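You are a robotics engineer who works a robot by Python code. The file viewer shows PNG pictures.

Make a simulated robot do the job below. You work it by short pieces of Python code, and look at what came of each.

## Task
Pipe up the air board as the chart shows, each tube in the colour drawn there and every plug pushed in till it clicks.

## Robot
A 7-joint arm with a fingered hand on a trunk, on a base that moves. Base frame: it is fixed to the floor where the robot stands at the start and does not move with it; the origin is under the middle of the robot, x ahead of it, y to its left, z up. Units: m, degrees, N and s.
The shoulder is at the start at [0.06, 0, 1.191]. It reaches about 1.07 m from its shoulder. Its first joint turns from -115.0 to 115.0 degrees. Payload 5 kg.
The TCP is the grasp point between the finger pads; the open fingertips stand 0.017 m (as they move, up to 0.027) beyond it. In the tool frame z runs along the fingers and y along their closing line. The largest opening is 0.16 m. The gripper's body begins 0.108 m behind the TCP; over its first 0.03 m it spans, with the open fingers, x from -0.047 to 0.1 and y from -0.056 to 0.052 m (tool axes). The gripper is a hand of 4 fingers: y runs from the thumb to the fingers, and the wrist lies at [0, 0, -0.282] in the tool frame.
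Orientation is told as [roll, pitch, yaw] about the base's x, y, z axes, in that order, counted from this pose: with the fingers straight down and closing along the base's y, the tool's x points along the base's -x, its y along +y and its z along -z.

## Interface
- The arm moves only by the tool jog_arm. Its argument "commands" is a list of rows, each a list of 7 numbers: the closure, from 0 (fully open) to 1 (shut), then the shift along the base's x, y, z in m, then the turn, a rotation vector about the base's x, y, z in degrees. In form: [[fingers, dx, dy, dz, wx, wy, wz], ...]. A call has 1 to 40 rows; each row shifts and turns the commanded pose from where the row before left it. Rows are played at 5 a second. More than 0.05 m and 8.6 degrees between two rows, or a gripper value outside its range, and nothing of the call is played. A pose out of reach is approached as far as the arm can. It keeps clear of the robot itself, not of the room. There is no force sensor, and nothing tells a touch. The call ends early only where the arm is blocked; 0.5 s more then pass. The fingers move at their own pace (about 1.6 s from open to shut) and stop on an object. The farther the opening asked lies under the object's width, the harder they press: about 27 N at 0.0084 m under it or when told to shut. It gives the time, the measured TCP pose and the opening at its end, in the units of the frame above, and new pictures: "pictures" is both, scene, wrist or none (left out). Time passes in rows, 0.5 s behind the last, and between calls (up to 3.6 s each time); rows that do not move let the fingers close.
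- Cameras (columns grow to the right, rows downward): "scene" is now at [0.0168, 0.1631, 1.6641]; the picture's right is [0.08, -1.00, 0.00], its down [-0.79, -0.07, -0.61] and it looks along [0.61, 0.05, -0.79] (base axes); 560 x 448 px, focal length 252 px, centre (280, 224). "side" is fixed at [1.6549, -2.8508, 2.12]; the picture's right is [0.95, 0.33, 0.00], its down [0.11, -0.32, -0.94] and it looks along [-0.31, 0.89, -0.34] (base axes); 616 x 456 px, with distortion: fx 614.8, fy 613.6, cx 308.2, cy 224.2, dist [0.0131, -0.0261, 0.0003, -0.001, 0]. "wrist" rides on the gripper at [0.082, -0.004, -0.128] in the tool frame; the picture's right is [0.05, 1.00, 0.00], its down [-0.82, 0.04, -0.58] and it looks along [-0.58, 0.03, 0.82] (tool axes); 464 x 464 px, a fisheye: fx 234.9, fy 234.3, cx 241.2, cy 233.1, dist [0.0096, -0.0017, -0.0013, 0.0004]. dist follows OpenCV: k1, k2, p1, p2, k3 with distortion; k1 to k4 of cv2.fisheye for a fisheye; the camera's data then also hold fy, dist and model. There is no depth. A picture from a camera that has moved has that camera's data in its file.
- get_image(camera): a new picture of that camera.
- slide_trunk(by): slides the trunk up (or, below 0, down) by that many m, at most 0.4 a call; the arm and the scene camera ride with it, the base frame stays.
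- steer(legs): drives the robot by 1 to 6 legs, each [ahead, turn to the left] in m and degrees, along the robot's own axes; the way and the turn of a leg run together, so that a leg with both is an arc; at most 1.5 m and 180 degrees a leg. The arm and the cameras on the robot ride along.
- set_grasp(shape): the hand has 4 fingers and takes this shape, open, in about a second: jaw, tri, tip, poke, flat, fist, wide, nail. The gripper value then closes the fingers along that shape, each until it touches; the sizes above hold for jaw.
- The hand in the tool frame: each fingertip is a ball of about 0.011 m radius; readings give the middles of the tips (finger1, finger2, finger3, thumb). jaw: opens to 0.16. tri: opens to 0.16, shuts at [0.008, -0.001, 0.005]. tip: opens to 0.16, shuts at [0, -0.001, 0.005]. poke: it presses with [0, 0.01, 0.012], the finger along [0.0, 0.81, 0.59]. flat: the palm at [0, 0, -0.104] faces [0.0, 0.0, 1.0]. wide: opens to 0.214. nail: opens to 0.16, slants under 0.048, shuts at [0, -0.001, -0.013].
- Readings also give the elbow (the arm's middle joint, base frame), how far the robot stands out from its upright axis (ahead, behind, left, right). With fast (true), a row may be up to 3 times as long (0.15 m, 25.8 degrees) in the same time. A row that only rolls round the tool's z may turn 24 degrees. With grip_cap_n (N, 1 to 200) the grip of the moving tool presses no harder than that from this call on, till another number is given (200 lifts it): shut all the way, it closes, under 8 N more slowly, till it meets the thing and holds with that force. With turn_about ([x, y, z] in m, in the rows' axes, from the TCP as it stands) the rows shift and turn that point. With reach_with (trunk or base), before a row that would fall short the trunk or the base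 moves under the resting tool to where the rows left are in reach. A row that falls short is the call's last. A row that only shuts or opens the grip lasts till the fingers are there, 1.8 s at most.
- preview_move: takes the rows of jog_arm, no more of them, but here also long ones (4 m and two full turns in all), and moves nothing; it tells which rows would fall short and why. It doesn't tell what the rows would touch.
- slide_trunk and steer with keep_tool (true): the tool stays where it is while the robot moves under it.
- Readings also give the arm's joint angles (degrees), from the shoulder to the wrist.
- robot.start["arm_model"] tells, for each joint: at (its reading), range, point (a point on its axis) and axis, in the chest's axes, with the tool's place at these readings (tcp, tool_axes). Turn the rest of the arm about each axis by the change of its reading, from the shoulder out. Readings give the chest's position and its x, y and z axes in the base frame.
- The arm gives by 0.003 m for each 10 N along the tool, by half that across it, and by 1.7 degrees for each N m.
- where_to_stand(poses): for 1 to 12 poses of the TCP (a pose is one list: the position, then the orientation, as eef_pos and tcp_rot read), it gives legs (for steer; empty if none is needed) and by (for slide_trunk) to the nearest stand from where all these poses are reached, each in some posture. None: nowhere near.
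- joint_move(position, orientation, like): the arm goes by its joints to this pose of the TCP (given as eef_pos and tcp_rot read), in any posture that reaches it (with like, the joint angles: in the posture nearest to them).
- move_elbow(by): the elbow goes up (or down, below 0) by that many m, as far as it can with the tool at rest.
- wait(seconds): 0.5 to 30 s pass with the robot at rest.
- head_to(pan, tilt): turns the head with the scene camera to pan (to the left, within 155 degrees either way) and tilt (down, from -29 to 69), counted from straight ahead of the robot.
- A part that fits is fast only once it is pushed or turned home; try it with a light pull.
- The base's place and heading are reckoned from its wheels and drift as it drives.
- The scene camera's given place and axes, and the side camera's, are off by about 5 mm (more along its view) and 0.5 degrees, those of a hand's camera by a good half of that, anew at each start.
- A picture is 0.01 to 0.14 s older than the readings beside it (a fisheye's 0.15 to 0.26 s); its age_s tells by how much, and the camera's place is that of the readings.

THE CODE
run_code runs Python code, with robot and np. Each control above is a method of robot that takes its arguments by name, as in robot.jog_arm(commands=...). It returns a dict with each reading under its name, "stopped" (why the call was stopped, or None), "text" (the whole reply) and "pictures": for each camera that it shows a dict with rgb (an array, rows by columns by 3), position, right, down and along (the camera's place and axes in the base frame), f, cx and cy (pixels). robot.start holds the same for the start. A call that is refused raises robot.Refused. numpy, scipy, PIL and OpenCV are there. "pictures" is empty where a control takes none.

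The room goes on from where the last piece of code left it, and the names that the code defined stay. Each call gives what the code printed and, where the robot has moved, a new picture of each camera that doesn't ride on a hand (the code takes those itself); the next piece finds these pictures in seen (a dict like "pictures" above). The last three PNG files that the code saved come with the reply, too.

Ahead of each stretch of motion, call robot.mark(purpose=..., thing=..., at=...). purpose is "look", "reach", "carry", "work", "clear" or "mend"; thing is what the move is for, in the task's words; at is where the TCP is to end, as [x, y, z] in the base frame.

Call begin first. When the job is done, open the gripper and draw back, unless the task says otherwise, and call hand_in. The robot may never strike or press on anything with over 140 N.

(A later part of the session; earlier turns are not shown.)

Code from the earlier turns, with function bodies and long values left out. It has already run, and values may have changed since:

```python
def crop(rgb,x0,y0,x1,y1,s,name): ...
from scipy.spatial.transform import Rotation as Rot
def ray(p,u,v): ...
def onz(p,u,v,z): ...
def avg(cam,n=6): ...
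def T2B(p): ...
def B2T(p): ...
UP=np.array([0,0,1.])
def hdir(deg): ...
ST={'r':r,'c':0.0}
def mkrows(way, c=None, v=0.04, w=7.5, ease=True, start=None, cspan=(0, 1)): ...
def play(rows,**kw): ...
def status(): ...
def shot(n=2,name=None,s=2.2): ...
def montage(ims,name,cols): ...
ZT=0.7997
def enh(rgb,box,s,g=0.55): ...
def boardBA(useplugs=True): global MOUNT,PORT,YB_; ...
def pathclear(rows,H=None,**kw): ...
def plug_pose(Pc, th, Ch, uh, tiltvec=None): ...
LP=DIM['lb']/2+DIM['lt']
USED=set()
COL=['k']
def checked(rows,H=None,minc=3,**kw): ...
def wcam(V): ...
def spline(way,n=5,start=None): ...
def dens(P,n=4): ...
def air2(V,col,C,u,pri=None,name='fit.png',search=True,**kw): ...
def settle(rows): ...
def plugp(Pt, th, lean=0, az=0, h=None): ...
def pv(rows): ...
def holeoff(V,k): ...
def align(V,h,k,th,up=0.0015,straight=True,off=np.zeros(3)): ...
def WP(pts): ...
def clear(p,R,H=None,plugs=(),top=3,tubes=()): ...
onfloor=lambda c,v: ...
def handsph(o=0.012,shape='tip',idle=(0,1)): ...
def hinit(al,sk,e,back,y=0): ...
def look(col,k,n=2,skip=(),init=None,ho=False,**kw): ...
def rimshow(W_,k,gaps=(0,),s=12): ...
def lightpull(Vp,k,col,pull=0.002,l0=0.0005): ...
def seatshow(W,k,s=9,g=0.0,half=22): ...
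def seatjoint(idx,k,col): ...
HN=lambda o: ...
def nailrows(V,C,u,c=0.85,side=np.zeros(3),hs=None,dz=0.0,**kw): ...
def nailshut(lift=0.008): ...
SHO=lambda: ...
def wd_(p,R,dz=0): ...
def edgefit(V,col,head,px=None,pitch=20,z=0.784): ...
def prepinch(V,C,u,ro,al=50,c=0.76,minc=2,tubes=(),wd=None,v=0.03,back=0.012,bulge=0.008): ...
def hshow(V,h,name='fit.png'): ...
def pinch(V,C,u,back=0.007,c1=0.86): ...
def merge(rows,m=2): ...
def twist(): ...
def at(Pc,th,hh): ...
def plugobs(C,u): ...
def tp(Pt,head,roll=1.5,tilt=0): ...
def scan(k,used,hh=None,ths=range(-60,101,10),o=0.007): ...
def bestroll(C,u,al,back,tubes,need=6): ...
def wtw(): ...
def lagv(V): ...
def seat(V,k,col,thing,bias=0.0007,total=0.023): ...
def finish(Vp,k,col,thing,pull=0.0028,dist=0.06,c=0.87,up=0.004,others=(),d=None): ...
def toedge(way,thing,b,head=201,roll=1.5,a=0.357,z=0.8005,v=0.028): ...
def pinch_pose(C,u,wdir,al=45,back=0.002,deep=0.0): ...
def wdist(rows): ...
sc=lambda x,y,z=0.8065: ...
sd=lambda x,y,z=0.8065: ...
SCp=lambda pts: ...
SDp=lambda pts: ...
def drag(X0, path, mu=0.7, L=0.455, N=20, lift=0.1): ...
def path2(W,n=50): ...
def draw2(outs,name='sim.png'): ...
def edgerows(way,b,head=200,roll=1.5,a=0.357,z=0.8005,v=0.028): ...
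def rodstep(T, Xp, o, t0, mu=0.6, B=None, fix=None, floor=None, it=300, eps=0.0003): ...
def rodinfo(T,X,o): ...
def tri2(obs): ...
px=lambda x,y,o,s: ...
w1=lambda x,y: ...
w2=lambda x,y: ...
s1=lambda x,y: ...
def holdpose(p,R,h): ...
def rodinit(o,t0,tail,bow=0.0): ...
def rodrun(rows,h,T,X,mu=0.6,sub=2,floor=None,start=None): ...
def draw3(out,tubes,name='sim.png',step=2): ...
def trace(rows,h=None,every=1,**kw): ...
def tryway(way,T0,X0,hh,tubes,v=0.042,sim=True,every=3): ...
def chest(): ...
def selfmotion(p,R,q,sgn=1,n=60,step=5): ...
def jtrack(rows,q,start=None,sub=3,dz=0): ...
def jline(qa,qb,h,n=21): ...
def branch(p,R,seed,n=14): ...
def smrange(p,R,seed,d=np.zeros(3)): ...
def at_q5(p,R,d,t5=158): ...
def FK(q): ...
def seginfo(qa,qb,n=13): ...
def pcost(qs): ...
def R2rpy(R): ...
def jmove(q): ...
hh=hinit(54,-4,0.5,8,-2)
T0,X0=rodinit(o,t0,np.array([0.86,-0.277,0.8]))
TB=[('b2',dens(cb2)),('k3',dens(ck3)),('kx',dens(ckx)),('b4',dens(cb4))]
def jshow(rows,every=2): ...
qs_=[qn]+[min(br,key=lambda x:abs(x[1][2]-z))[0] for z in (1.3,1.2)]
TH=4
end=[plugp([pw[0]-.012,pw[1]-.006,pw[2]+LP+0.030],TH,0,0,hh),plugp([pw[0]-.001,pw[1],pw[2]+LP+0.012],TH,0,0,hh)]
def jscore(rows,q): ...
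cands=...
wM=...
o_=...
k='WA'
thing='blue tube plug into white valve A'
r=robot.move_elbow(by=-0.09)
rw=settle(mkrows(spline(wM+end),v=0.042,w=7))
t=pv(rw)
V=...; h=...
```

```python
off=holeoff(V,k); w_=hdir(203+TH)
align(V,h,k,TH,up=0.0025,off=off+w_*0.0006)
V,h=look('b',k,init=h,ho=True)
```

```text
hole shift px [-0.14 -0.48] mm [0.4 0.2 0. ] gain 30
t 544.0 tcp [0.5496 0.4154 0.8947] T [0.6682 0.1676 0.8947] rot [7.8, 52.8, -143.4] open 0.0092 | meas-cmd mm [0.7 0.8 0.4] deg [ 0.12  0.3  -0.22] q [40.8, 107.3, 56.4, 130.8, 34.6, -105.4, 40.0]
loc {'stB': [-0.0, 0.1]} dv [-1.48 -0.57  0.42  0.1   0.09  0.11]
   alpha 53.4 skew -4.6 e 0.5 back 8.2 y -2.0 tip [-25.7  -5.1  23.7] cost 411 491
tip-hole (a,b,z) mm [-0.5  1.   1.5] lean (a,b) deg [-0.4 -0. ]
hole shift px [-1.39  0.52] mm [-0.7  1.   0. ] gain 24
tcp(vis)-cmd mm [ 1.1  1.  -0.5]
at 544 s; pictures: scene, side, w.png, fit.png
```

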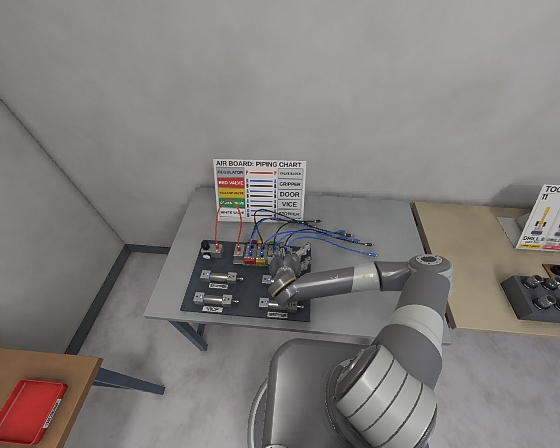

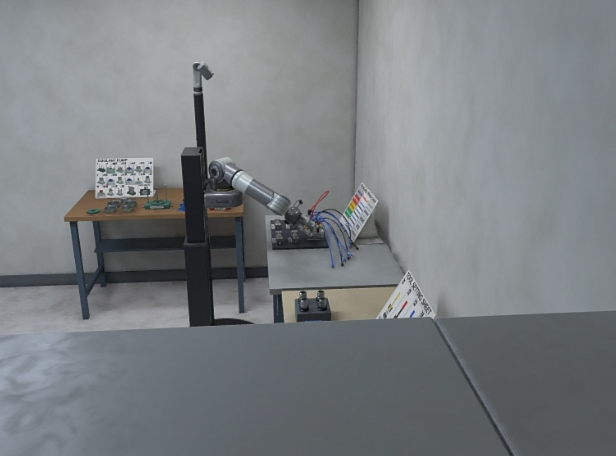

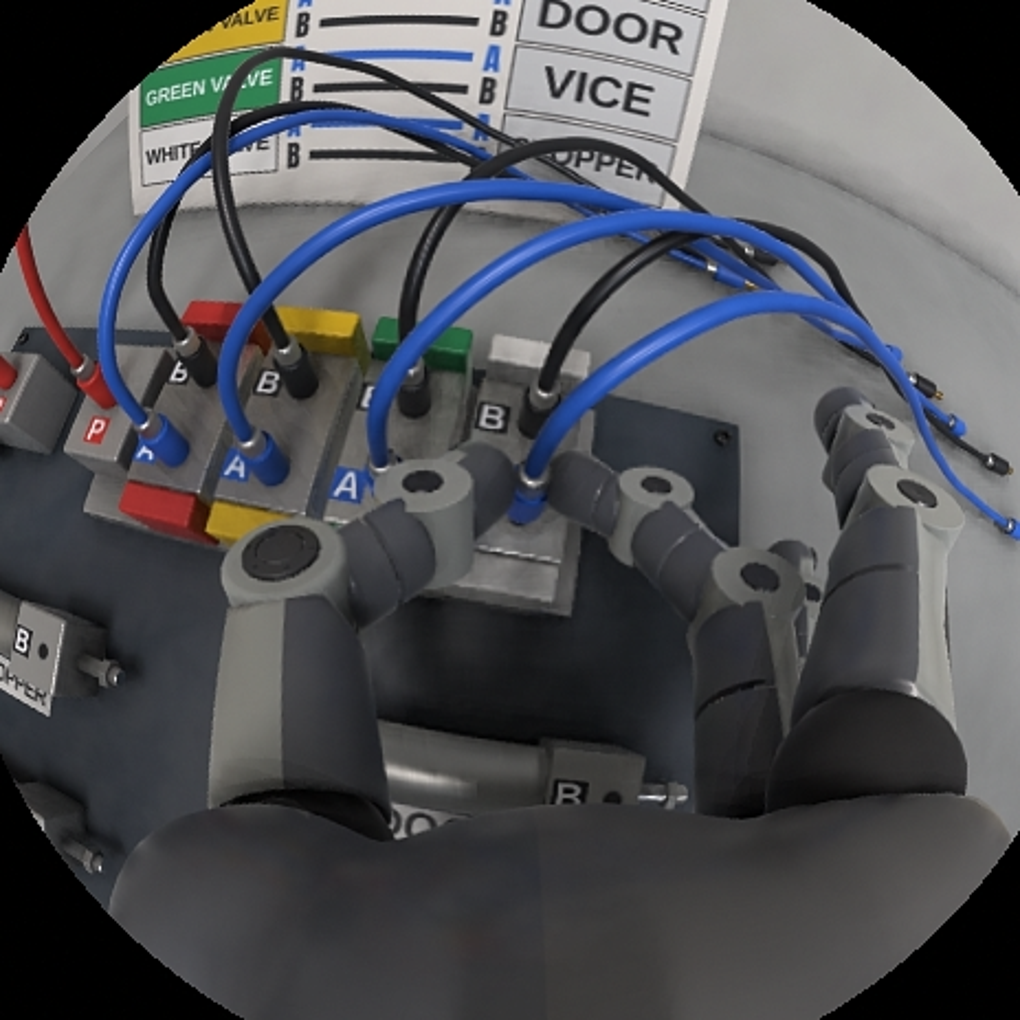

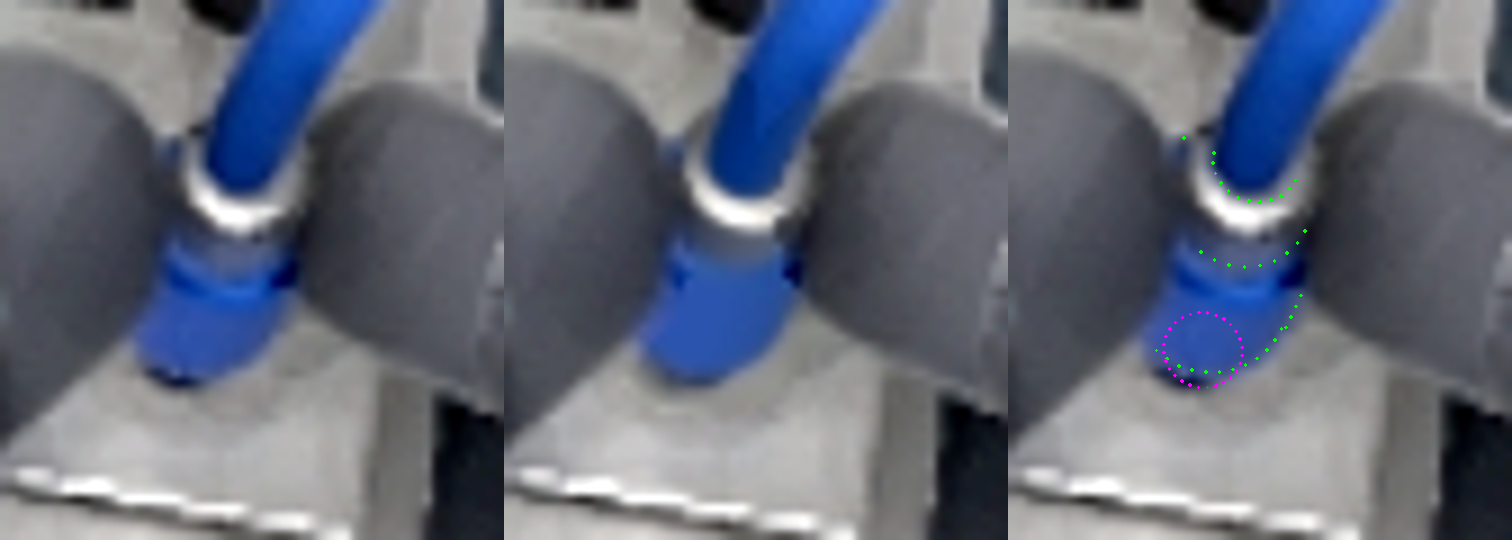

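```python
Vp,h=seat(V,k,'b',thing,total=0.0232); print(np.round(Vp['tips'],4))
```

```text
twist [-0.24 -0.22 -0.22]
t 545.6 tcp [0.5493 0.4152 0.8861] T [0.6679 0.1676 0.8861] rot [8.0, 52.9, -143.3] open 0.0092 | meas-cmd mm [1.2 1.  0.3] deg [ 0.08  0.15 -0.28] q [40.7, 107.7, 55.5, 130.1, 33.4, -105.0, 40.4]
loc {'stB': [-0.0, 0.0]} dv [-0.82 -0.13  0.4   0.05  0.07  0.04]
   alpha 51.7 skew -7.3 e 0.5 back 8.3 y -2.2 tip [-24.9  -6.8  24.3] cost 408 480
tip-hole (a,b,z) mm [-0.5  2.1 -6.1] lean (a,b) deg [1.2 2.8]
tcp(vis)-cmd mm [1.1 0.3 0.3]
ENTER lag 0.4 twist [-0.14 -0.1  -0.28]
t 547.2 tcp [0.5509 0.4154 0.8786] T [0.6694 0.1671 0.8786] rot [8.0, 53.9, -143.2] open 0.0099 | meas-cmd mm [2.8 1.2 9. ] deg [ 0.68 -0.65 -0.18] q [39.0, 106.5, 53.7, 128.8, 32.1, -104.2, 43.1]
loc {} dv [-0.56 -0.76 -0.34  0.05 -0.02  0.09]
   alpha 54.7 skew -5.7 e 0.6 back 8.1 y -1.7 tip [-25.9  -5.4  23. ] cost 296 464
tip-hole (a,b,z) mm [ -0.4   1.3 -13.8] lean (a,b) deg [-0.8  0.8]
tcp(vis)-cmd mm [2.1 1.1 8.7]
PUSH depth -13.8 lag 9.2
enc lag 8.6 twist [-0.31  0.89 -0.18] [(1.9, 'valves', 'thn'), (8.7, 'fcaps', 'th0')]
[[ 0.0296  0.096   0.0049]
 [-0.0004  0.0123  0.0066]
 [-0.0298  0.0958  0.0041]
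 [-0.0007 -0.0185  0.0028]]
at 547 s; pictures: scene, side, w.png, fit.png
```

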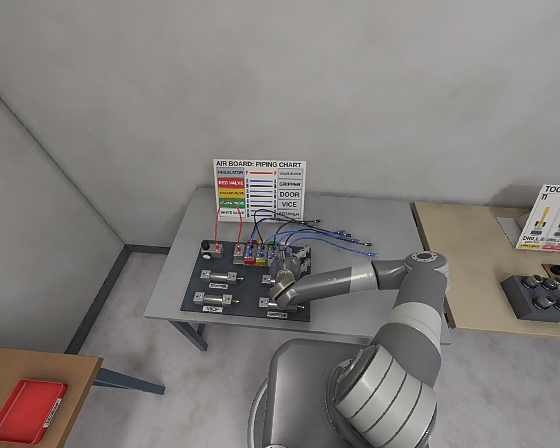

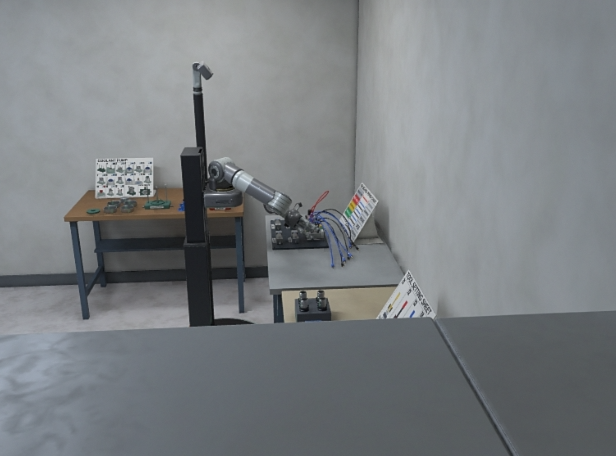

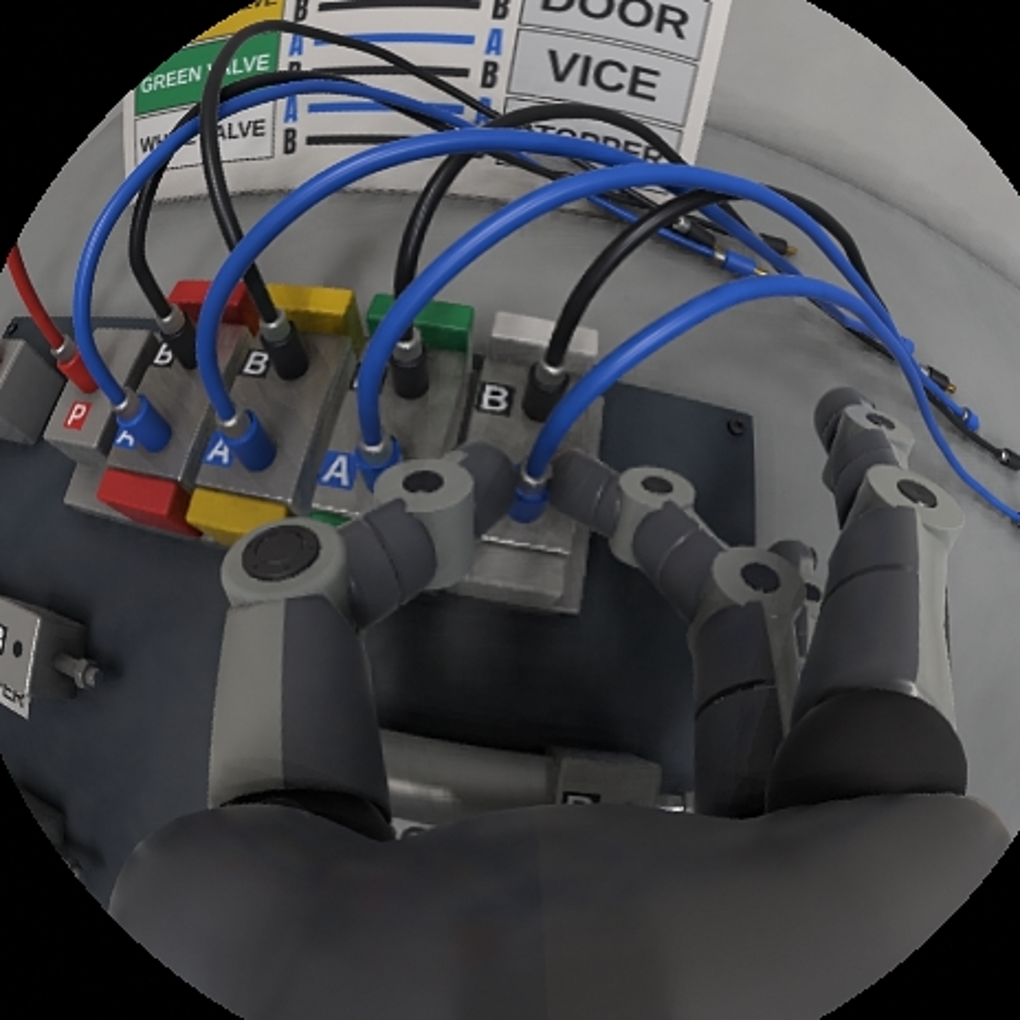

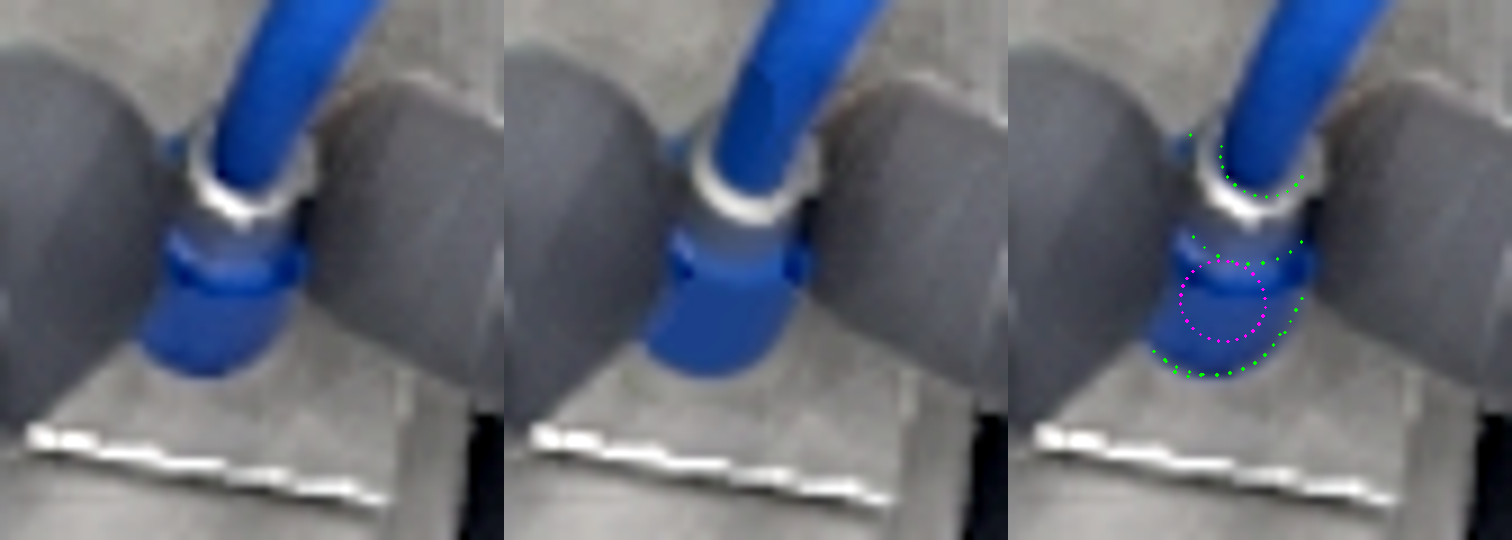

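```python
ST['l0']=0.0005
W_=finish(Vp,k,'b',thing,others=[('GA','b'),('WB','k')])
Sc=avg('scene',4); Sd=avg('side',4)
```

```text
PULL rise enc 2.2 vis 1.8 lag -0.6
((8.2, 'plug WA', 'th0'), 0) every row is in reach
t 550.2 tcp [0.5065 0.3921 0.9205] T [0.6194 0.163  0.9205] rot [8.0, 52.9, -143.3] open 0.0212 | meas-cmd mm [ 1.3 -0.3 -0.2] deg [ 0.08  0.15 -0.28] q [41.2, 107.0, 54.8, 138.8, 39.1, -116.3, 46.7]
loc {'stB': [-0.0, 0.1], 'viB': [-0.0, -0.1], 'doB': [0.1, 0.1]} dv [-1.54 -1.12  0.8   0.18 -0.01 -0.07]
WA gap -0.7 lean [ 0.7 -0.6] cost 283
GA gap -0.5 lean [ 2.  -0.9] cost 332
WB gap -0.4 lean [ 1.5 -0.6] cost 531
at 550 s; pictures: scene, side, w.png, seat.png
```

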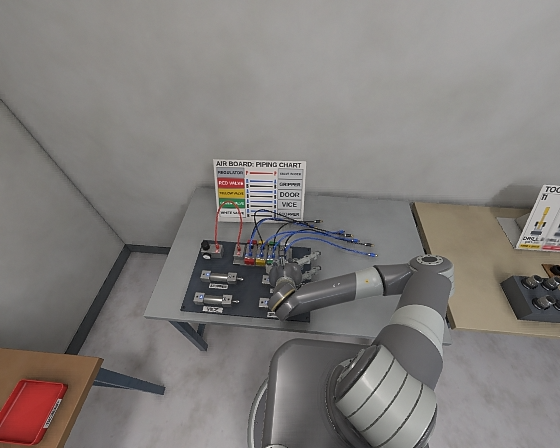

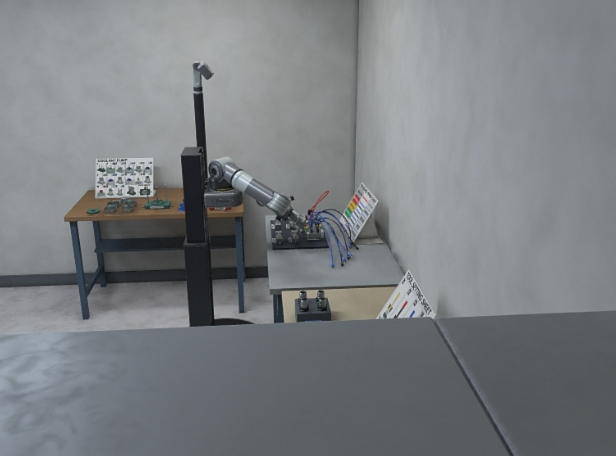

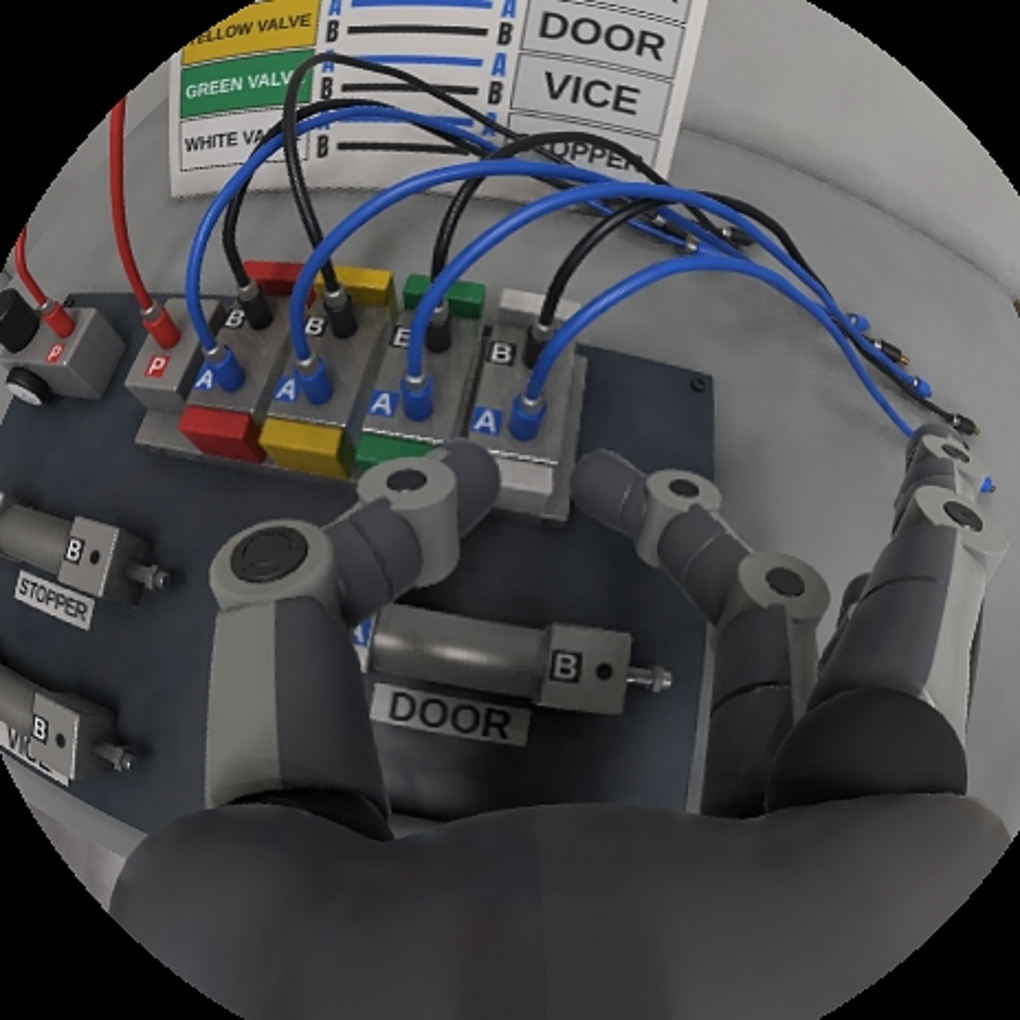

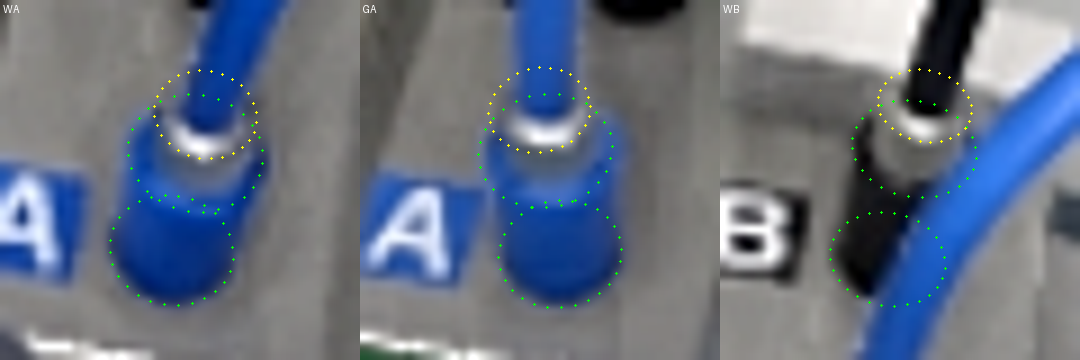

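```python
ORDER=['stA','stB','viA','viB','doA','doB','grA','grB']
def fullscan(k,used,hh,ths,o=0.007):
    out=[]
    for th in ths:
        pe,Re=plug_pose(PORT[k]+UP*0.0109,th,*hh); cs=clear(pe,Re,handsph(o),plugs=set(used)-{k},top=8); c=[x for x in cs if not(x[2] in('thn','f2n','th0','f20') and x[1][:3]==k and x[0]>0)][0]; out.append('%d: %.0f %s/%s w%.2f'%(th,*c,wd_(pe,Re)))
    print(k,' | '.join(out))
us=set(USED)
for k_ in ORDER:
    print('--'); fullscan(k_,us,hinit(54,-4,.5,8,-2),range(-45,46,15)); fullscan(k_,us,hinit(54,-4,.5,15,-1),range(-45,46,15)); us.add(k_)
crop(Sc['rgb'],230,190,430,350,6,'sc.png'); crop(Sd['rgb'],260,170,400,290,8,'sd.png')
```

```text
--
stA -45: -7 vibar/f30 w0.76 | -30: 2 viBh/f30 w0.70 | -15: 8 viBh/f3k1 w0.65 | 0: -12 stBh/f30 w0.59 | 15: -12 stBh/f30 w0.55 | 30: -3 stBh/f3k1 w0.51 | 45: 8 Pblock/f30 w0.49
stA -45: -0 vibar/f30 w0.76 | -30: 9 viBh/f30 w0.70 | -15: 10 stBh/f30 w0.65 | 0: -5 stBh/f30 w0.59 | 15: -5 stBh/f30 w0.55 | 30: 4 stBh/f3k1 w0.51 | 45: 11 Pblock/f30 w0.49
--
stB -45: 6 virod/f30 w0.65 | -30: 7 stbar/thn w0.60 | -15: 6 stbar/thn w0.55 | 0: -0 doAh/f3n w0.49 | 15: 2 doAh/f3n w0.45 | 30: 6 doAh/f3k1 w0.43 | 45: -8 fcaps/f30 w0.42
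stB -45: 12 virod/f30 w0.65 | -30: 14 stbar/thn w0.60 | -15: 13 stbar/thn w0.54 | 0: 4 doAh/f3n w0.49 | 15: 5 doAh/f3n w0.45 | 30: 13 doAh/f3k1 w0.42 | 45: -6 fcaps/f3n w0.41
--
viA -45: 9 vibar/f2n w0.73 | -30: 9 vibar/f2n w0.68 | -15: 9 viBh/f30 w0.63 | 0: -12 viBh/f30 w0.58 | 15: -12 viBh/f30 w0.53 | 30: -3 viBh/f3k1 w0.48 | 45: 3 stBh/f30 w0.46
viA -45: 16 vibar/f2n w0.73 | -30: 16 vibar/f2n w0.68 | -15: 10 viBh/f30 w0.63 | 0: -5 viBh/f30 w0.57 | 15: -5 viBh/f30 w0.52 | 30: 4 viBh/f3k1 w0.48 | 45: 6 plug stB/f3n w0.45
--
viB -45: 8 vibar/th0 w0.62 | -30: 7 vibar/thn w0.57 | -15: 6 vibar/thn w0.52 | 0: -0 grAh/f3n w0.47 | 15: 2 grAh/f3n w0.43 | 30: 6 grAh/f3k1 w0.39 | 45: 4 doAh/f30 w0.37
viB -45: 15 vibar/thn w0.62 | -30: 14 vibar/thn w0.57 | -15: 13 vibar/thn w0.52 | 0: 4 grAh/f3n w0.47 | 15: 5 grAh/f3n w0.42 | 30: 13 grAh/f3k1 w0.39 | 45: 11 doAh/f30 w0.37
--
doA -45: -7 grbar/f30 w0.55 | -30: 2 grBh/f30 w0.50 | -15: 8 grBh/f3k1 w0.45 | 0: -12 doBh/f30 w0.41 | 15: -12 doBh/f30 w0.38 | 30: -3 doBh/f3k1 w0.36 | 45: -6 fcaps/f3n w0.37
doA -45: -0 grbar/f30 w0.55 | -30: 9 grBh/f30 w0.49 | -15: 10 doBh/f30 w0.45 | 0: -5 doBh/f30 w0.40 | 15: -5 doBh/f30 w0.37 | 30: 4 doBh/f3k1 w0.36 | 45: -7 fcaps/f3n w0.36
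--
doB -45: 8 dobar/th0 w0.46 | -30: 7 dobar/thn w0.41 | -15: 6 dobar/thn w0.37 | 0: 6 dobar/thn w0.34 | 15: 6 dobar/thn w0.33 | 30: 6 dobar/thn w0.34 | 45: 6 dobar/thn w0.36
doB -45: 15 dobar/thn w0.46 | -30: 14 dobar/thn w0.41 | -15: 13 dobar/thn w0.37 | 0: 13 dobar/thn w0.34 | 15: 13 dobar/thn w0.32 | 30: 13 dobar/thn w0.33 | 45: 13 dobar/thn w0.35
--
grA -45: 9 grbar/f2n w0.52 | -30: 9 grbar/f2n w0.47 | -15: 9 grBh/f30 w0.42 | 0: -12 grBh/f30 w0.38 | 15: -12 grBh/f30 w0.34 | 30: -3 grBh/f3k1 w0.32 | 45: 3 doBh/f30 w0.32
grA -45: 16 grbar/f2n w0.51 | -30: 16 grbar/f2n w0.47 | -15: 10 grBh/f30 w0.42 | 0: -5 grBh/f30 w0.37 | 15: -5 grBh/f30 w0.34 | 30: 4 grBh/f3k1 w0.31 | 45: 6 plug doB/f3n w0.31
--
grB -45: 8 grbar/th0 w0.42 | -30: 7 grbar/thn w0.38 | -15: 6 grbar/thn w0.34 | 0: 6 grbar/thn w0.31 | 15: 6 grbar/thn w0.29 | 30: 6 grbar/thn w0.29 | 45: 6 grbar/thn w0.31
grB -45: 15 grbar/thn w0.42 | -30: 14 grbar/thn w0.38 | -15: 13 grbar/thn w0.33 | 0: 13 grbar/thn w0.30 | 15: 13 grbar/thn w0.28 | 30: 13 grbar/thn w0.28 | 45: 13 grbar/thn w0.30
at 550 s; pictures: sc.png, sd.png
```

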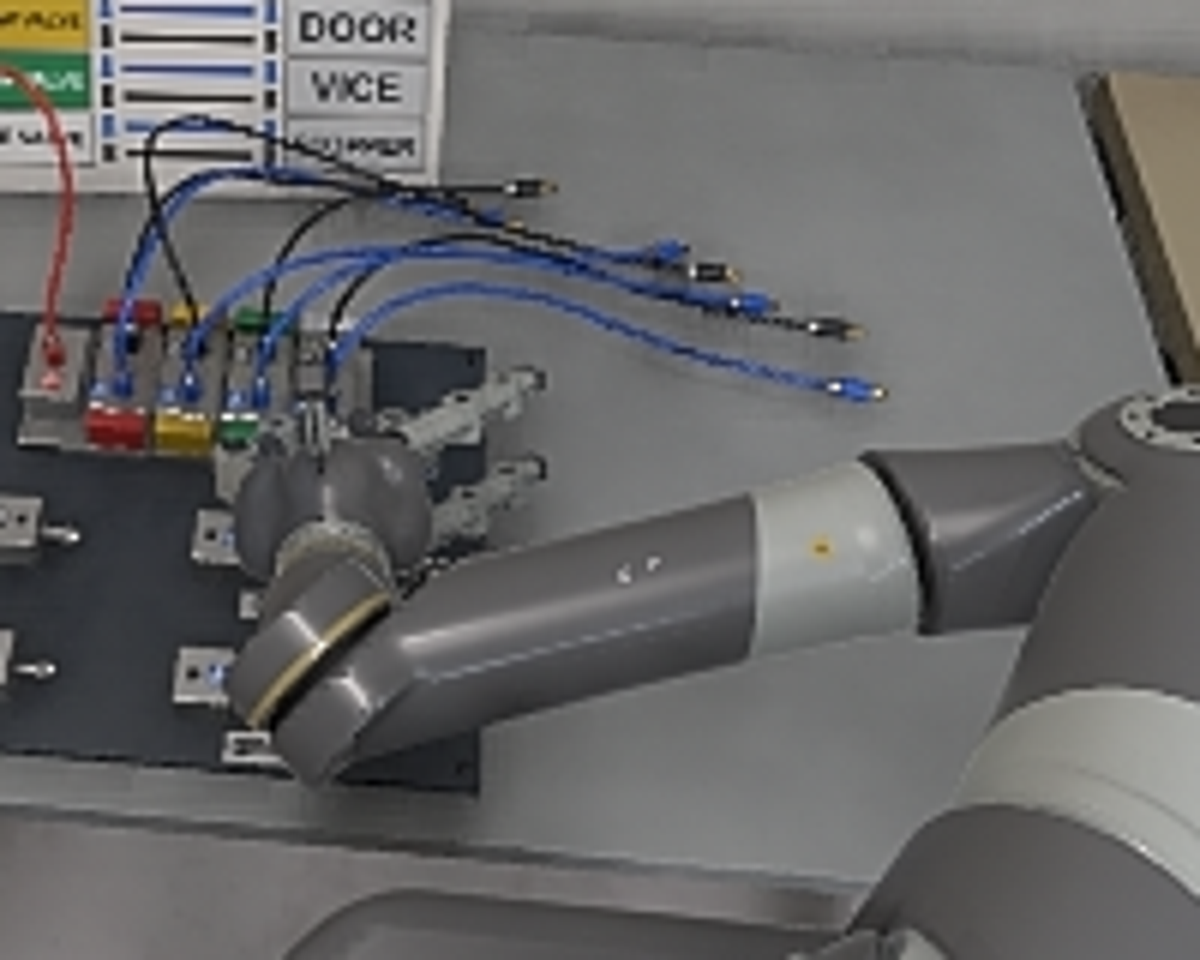

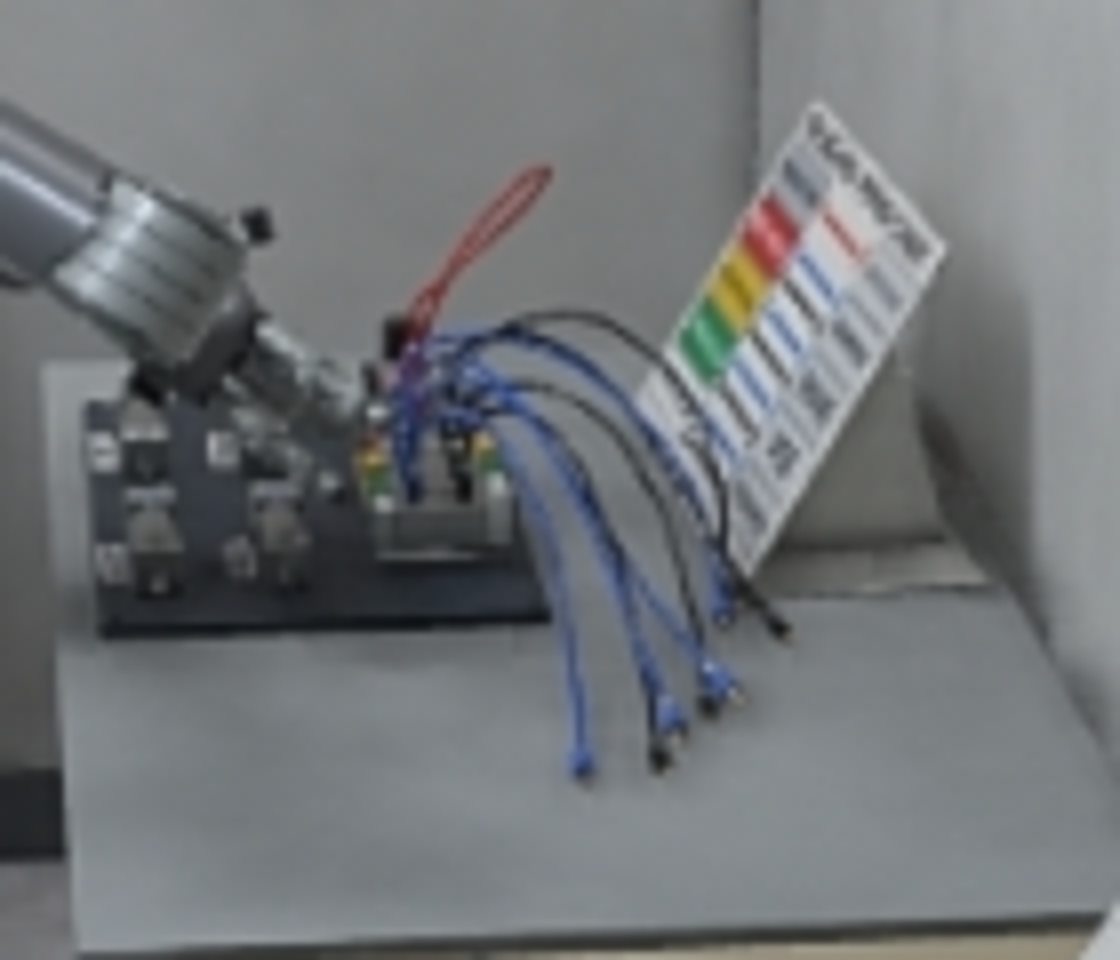

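```python
s6=lambda x,y,z:B2T(onz(Sc,*px(x,y,(230,190),6),z))
print('b3 pin',s6(886,393,0.803),'body',s6(855,391,0.807),'fer',s6(835,387,0.81),'| kx pin',s6(864,333,.803),'b4 pin',s6(778,307,.803),'k3 pin',s6(742,274,.803))
print('side b3',sd(582,765),'kx',sd(658,760),'b4',sd(670,722))
oA=B2T(PORT['WA']+UP*0.029); TA,XA=rodstep(o_[-1][1],o_[-1][2],oA,UP,mu=0,fix=np.array([0.735,-0.252,0.802]),it=1500); cb3=T2B(np.r_[[oA],XA]); print(np.round(XA[-6:],4))
def tubepose(C,u,s,al=55,ro=2):
    wd=Rot.from_rotvec(u*np.radians(ro)).apply(UP); return pinch_pose(C,u,wd,al,0.0185+s)
u=hdir(294)*np.cos(.2)-UP*np.sin(.2); C=T2B([0.735,-0.228,0.8072]); pt,Rt=tubepose(C,u,0.038); print(B2T(pt),clear(pt,Rt,handsph(0.03,idle=(0,)),tubes=TB,top=4))
ph=pt+T2B([-0.045,0.0,0.05])
way=[tp([0.60,0.09,0.94],222,0,-32),tp([0.625,-0.04,0.93],255,0,-4),(ph,Rt)]
rows=settle(mkrows(spline(way),c=0.76,v=0.045,w=7.5)); TB1=TB+[('b3',dens(cb3))]
print(len(rows),wdist(rows),pathclear(rows,plugs=USED,tubes=TB1),pv(rows),jscore(rows,np.array(ST['r']['joint angles'])))
```

```text
b3 pin [ 0.7446 -0.2361  0.803 ] body [ 0.7419 -0.2118  0.807 ] fer [ 0.7422 -0.1964  0.81  ] | kx pin [ 0.7971 -0.2273  0.803 ] b4 pin [ 0.8158 -0.1642  0.803 ] k3 pin [ 0.8451 -0.1392  0.803 ]
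side b3 [ 0.757 -0.221  0.806] kx [ 0.809 -0.216  0.806] b4 [ 0.826 -0.15   0.806]
[[ 0.719  -0.145   0.827 ]
 [ 0.7222 -0.1663  0.8198]
 [ 0.7255 -0.1881  0.8141]
 [ 0.7288 -0.2102  0.8099]
 [ 0.7314 -0.2282  0.8065]
 [ 0.735  -0.252   0.802 ]]
[ 0.7349 -0.1706  0.823 ] [(0.9, 'table', 'thn'), (2.9, 'kx', 'f2k1'), (26.5, 'k3', 'f1k1'), (30.2, 'b4', 'f11')]
18 (0.311, 2, 0.536) ((17.0, 'kx', 'f10'), 16) every row is in reach q6 49 err 0.000 q1max 61 q5max 114 elz 1.19-1.44
at 550 s; pictures: scene, side
```

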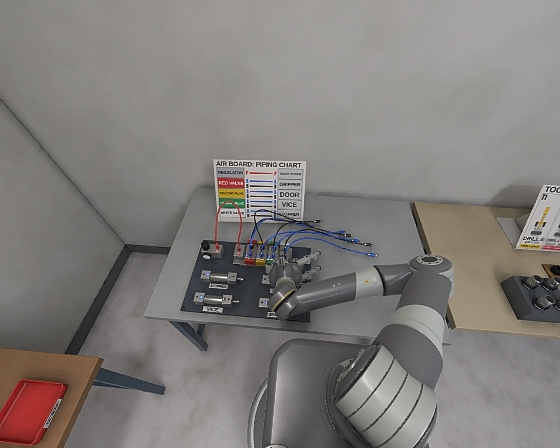

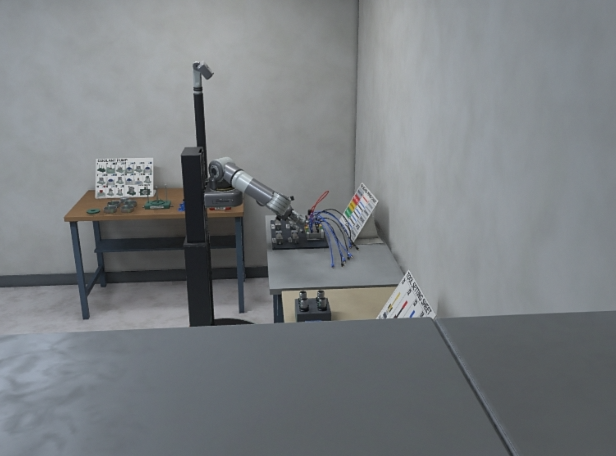

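```python
C=T2B([0.755,-0.219,0.8072]); pt,Rt=tubepose(C,u,0.038); ph=pt+T2B([-0.05,0.0,0.05])
way=[tp([0.605,0.095,0.94],222,0,-30),tp([0.635,-0.04,0.93],255,0,-4),(ph,Rt)]
rows=settle(mkrows(spline(way),c=0.78,v=0.045,w=7.5))
if checked(rows,plugs=USED,tubes=TB1):
    robot.mark(purpose='reach',thing='free end of the white valve A blue tube',at=[float(x) for x in pt])
    play(rows); status(); V=shot(4,'w.png')
```

```text
rows 18 clear ((19.0, 'b3', 'f10'), 0) every row is in reach
t 554.0 tcp [0.7124 0.1258 0.8734] T [ 0.7049 -0.1626  0.8734] rot [2.3, -23.6, -67.3] open 0.0334 | meas-cmd mm [ 0.4 -0.8  0.4] deg [-0.02 -0.17  0.02] q [46.1, 77.4, 54.5, 102.8, 103.3, -84.4, -97.0]
at 554 s; pictures: scene, side, w.png
```

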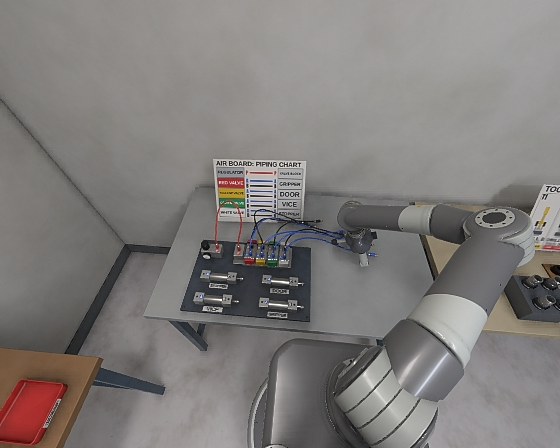

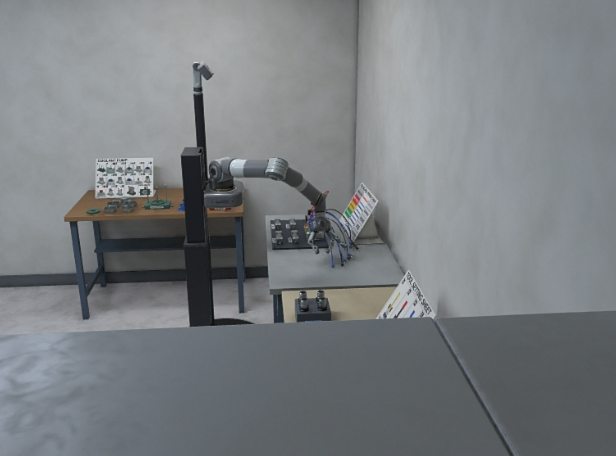

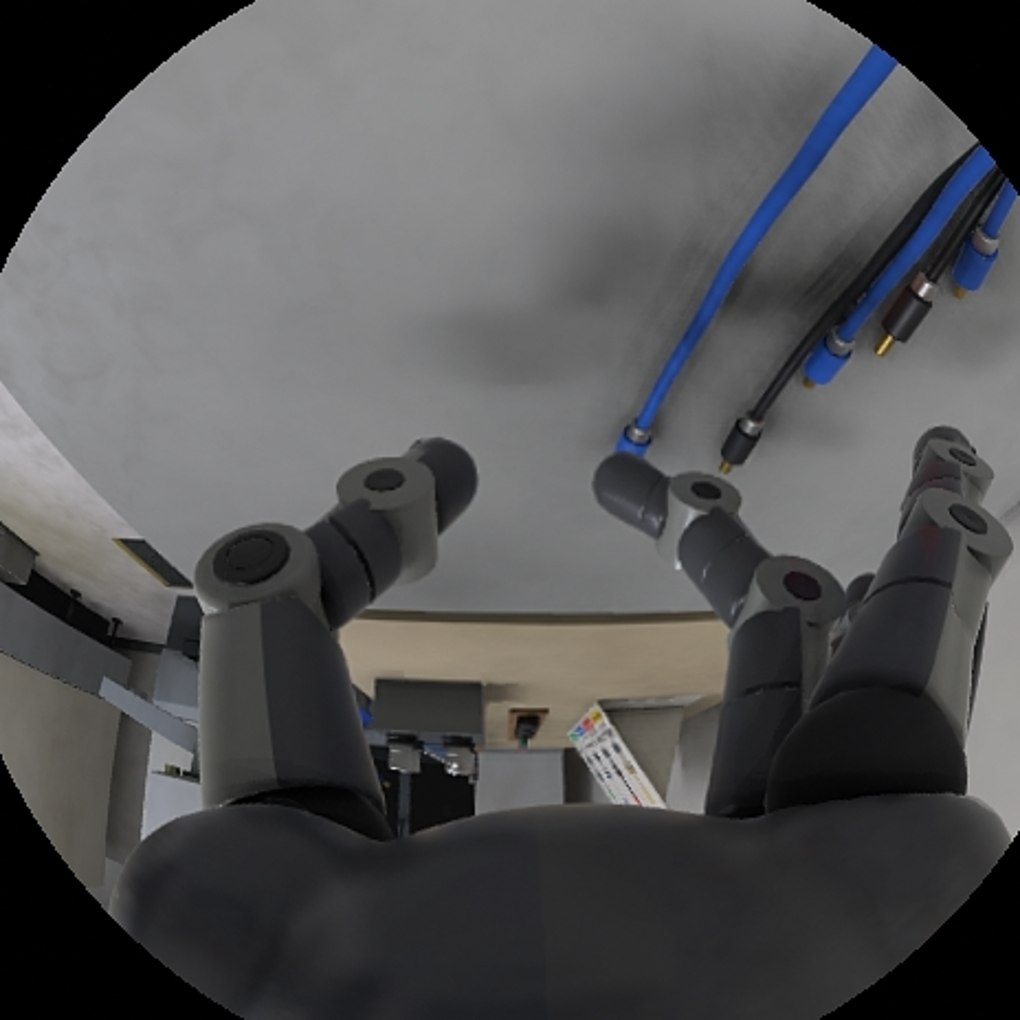

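```python
from scipy.ndimage import map_coordinates, gaussian_filter1d
def tline(V,pts,col,step=3.0,half=9):
    I=V['rgb'].astype(float); F=(I[...,2]-I[...,0]) if col=='b' else -I.mean(2); P=np.array(pts,float)
    for it in range(2):
        s=np.r_[0,np.cumsum(np.linalg.norm(np.diff(P,axis=0),axis=1))]; t=np.arange(0,s[-1]+1e-6,step); Q=np.stack([np.interp(t,s,P[:,0]),np.interp(t,s,P[:,1])],1)
        D=gaussian_filter1d(np.gradient(Q,axis=0),1.5,axis=0,mode='nearest'); D/=np.linalg.norm(D,axis=1)[:,None]; Nn=np.stack([-D[:,1],D[:,0]],1); x=np.arange(-half,half+.01,.1); out=[]; wd=[]
        for q,n,d in zip(Q,Nn,D):
            pr=np.mean([map_coordinates(F,[(q+d*e)[1]+x*n[1],(q+d*e)[0]+x*n[0]],order=3,mode='nearest') for e in (-1,0,1)],0); g=np.gradient(gaussian_filter1d(pr,3))
            c=len(x)//2; il=np.argmax(g[:c+5]); ir=c-5+np.argmin(g[c-5:]); out.append(q+n*(x[il]+x[ir])/2); wd.append(x[ir]-x[il])
        P=np.array(out); wd=np.array(wd); ok=np.abs(wd-gaussian_filter1d(np.median(np.lib.stride_tricks.sliding_window_view(np.pad(wd,3,'edge'),7),axis=1),1))<0.8; P=P[ok]; wd=wd[ok]
    return P,wd
def rays(cam,P): R_=np.array([ray(cam,*q) for q in P]); return R_/np.linalg.norm(R_,axis=1)[:,None]
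def wdepth(cam,P,wd,dia=0.006):
    D=np.gradient(P,axis=0); D/=np.linalg.norm(D,axis=1)[:,None]; Nn=np.stack([-D[:,1],D[:,0]],1); a,b=rays(cam,P+Nn*wd[:,None]/2),rays(cam,P-Nn*wd[:,None]/2); r0=rays(cam,P); tt=rays(cam,P+D)-rays(cam,P-D); nn=np.cross(r0,tt); nn/=np.linalg.norm(nn,axis=1)[:,None]
    return cam['position']+r0*(dia/np.abs(((a-b)*nn).sum(1)))[:,None]
VA=V; cam=wcam(V); LA,wA=tline(V,WP([(648,414),(680,360),(720,292),(760,225),(810,155),(860,85)]),'b'); X=wdepth(cam,LA,wA); print(np.round(B2T(X[::4]),4)); print(np.round(wA[::4],2))
C=onz(cam,*WP([(633,447)])[0],0.8072)
lying=lambda c,v:[((c+v*(LP-.0027))[2]-ZT-0.0027)/.0004]
COL[0]='b'; C,u=air2(V,'b',C,hdir(290)*np.cos(.2)-UP*np.sin(.2),pri=lying)
```

```text
[[ 0.7654 -0.2137  0.7911]
 [ 0.7671 -0.1966  0.7916]
 [ 0.7691 -0.1809  0.7925]
 [ 0.7689 -0.1624  0.7985]
 [ 0.773  -0.1527  0.795 ]
 [ 0.7731 -0.1383  0.7985]
 [ 0.7702 -0.1218  0.8076]
 [ 0.7717 -0.1113  0.8085]
 [ 0.7708 -0.0991  0.8149]
 [ 0.7716 -0.0893  0.8177]
 [ 0.7703 -0.0788  0.8248]
 [ 0.7706 -0.07    0.8287]
 [ 0.7685 -0.061   0.8356]
 [ 0.7704 -0.054   0.8355]
 [ 0.7693 -0.0465  0.8408]]
[ 5.6  5.9  6.2  6.7  6.8  7.2  7.9  8.2  8.8  9.2  9.9 10.4 11.2 11.4 12.1]
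air: T [ 0.7559 -0.2192  0.8081] head 289.6 pitch 4.1 score 28 rms 0.41 n 48 [2.7 3.2 3.3 2.1 3.2]
air2: T [ 0.7573 -0.223   0.8046] head 289.9 pitch 5.6 cost 266 n 273 dist 0.2511
at 554 s; pictures: fit.png
```

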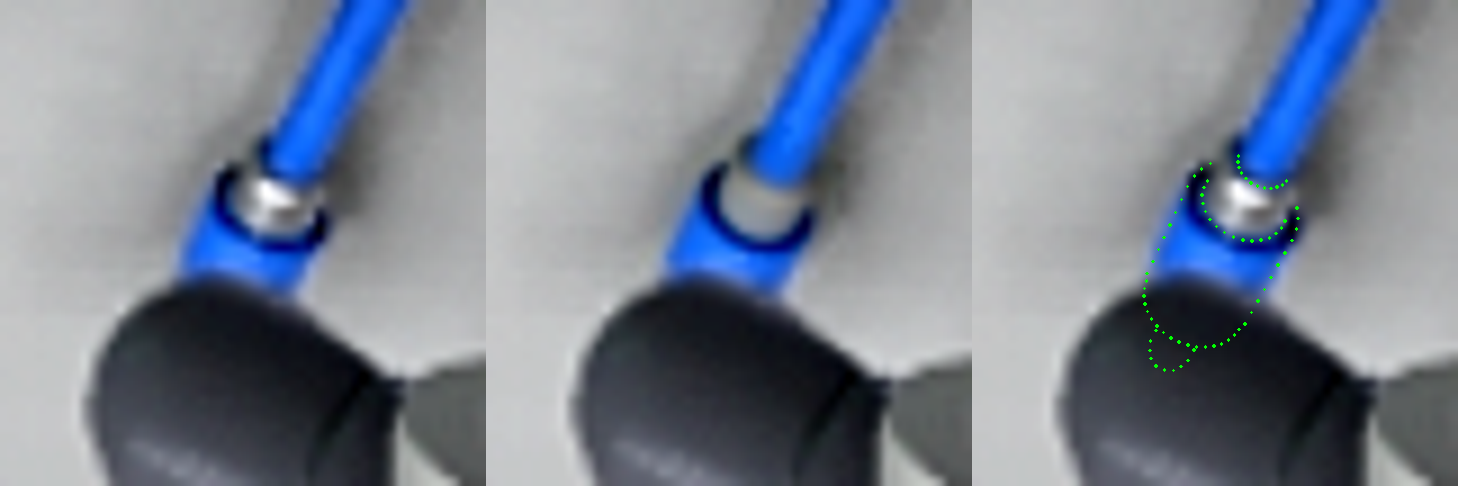

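```python
LA,wA=tline(V,WP([(648,414),(680,360),(720,292),(760,225),(810,155),(860,85),(880,60)]),'b',half=10)
def wcurve(V,L,w,z0,deg=3):
    cam=wcam(V); X=wdepth(cam,L,w); d=np.linalg.norm(X-cam['position'],axis=1); t=np.r_[0,np.cumsum(np.linalg.norm(np.diff(L,axis=0),axis=1))]; d=np.polyval(np.polyfit(t,d,deg),t); r_=rays(cam,L)
    sc_=(z0-cam['position'][2])/r_[0,2]/d[0]; print('dia %.2f'%(6*sc_)); return cam['position']+r_*(d*sc_)[:,None]
XA_=wcurve(V,LA,wA,0.8085); fe=C-u*0.0185; sA=np.linalg.norm(XA_-fe,axis=1)
for x,s_ in list(zip(B2T(XA_),sA))[::4]: print(np.round(x,4),round(s_,3))
Lk,wk=tline(V,WP([(760,410),(800,355),(850,297),(900,235),(940,180)]),'k'); Xk=wcurve(V,Lk,wk,0.8085,2); print(np.round(B2T(Xk[::6]),3))
Lb,wb=tline(V,WP([(850,330),(890,278),(930,225),(970,175)]),'b'); print(np.round(B2T(wdepth(cam,Lb,wb,0.0055)[::5]),3))
for nm,q in dict(kx=(740,443),b4=(826,365),k3=(906,312),b2=(974,266)).items(): print(nm,np.round(B2T(onz(cam,*WP([q])[0],0.8075)),3))
montage([enh(V['rgb'],np.array([315,70,464,230]),6,.7)],'fit.png',1)
```

```text
dia 5.31
[ 0.7581 -0.1949  0.8085] 0.01
[ 0.7594 -0.179   0.8095] 0.026
[ 0.7606 -0.1641  0.8114] 0.041
[ 0.7617 -0.15    0.8139] 0.055
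[ 0.7626 -0.1368  0.8169] 0.069
[ 0.7626 -0.1243  0.8199] 0.082
[ 0.7623 -0.1126  0.8232] 0.094
[ 0.7622 -0.1018  0.827 ] 0.105
[ 0.7622 -0.0917  0.831 ] 0.116
[ 0.7621 -0.0824  0.8352] 0.126
[ 0.762  -0.0738  0.8394] 0.135
[ 0.7618 -0.0659  0.8437] 0.144
[ 0.7613 -0.0584  0.8476] 0.152
[ 0.7606 -0.0514  0.8514] 0.16
[ 0.7602 -0.0449  0.8551] 0.167
[ 0.7599 -0.0389  0.8588] 0.174
[ 0.7596 -0.0332  0.8622] 0.18
dia 5.17
[[ 0.81  -0.187  0.808]
 [ 0.802 -0.154  0.822]
 [ 0.796 -0.129  0.832]
 [ 0.799 -0.096  0.838]
 [ 0.809 -0.086  0.831]
 [ 0.824 -0.078  0.818]
 [ 0.846 -0.067  0.798]]
[[ 0.831 -0.135  0.808]
 [ 0.826 -0.115  0.817]
 [ 0.822 -0.099  0.824]
 [ 0.818 -0.084  0.831]
 [ 0.813 -0.071  0.838]
 [ 0.814 -0.06   0.839]]
kx [ 0.81  -0.212  0.808]
b4 [ 0.831 -0.156  0.808]
k3 [ 0.855 -0.12   0.808]
b2 [ 0.876 -0.089  0.808]
at 554 s; pictures: fit.png
```

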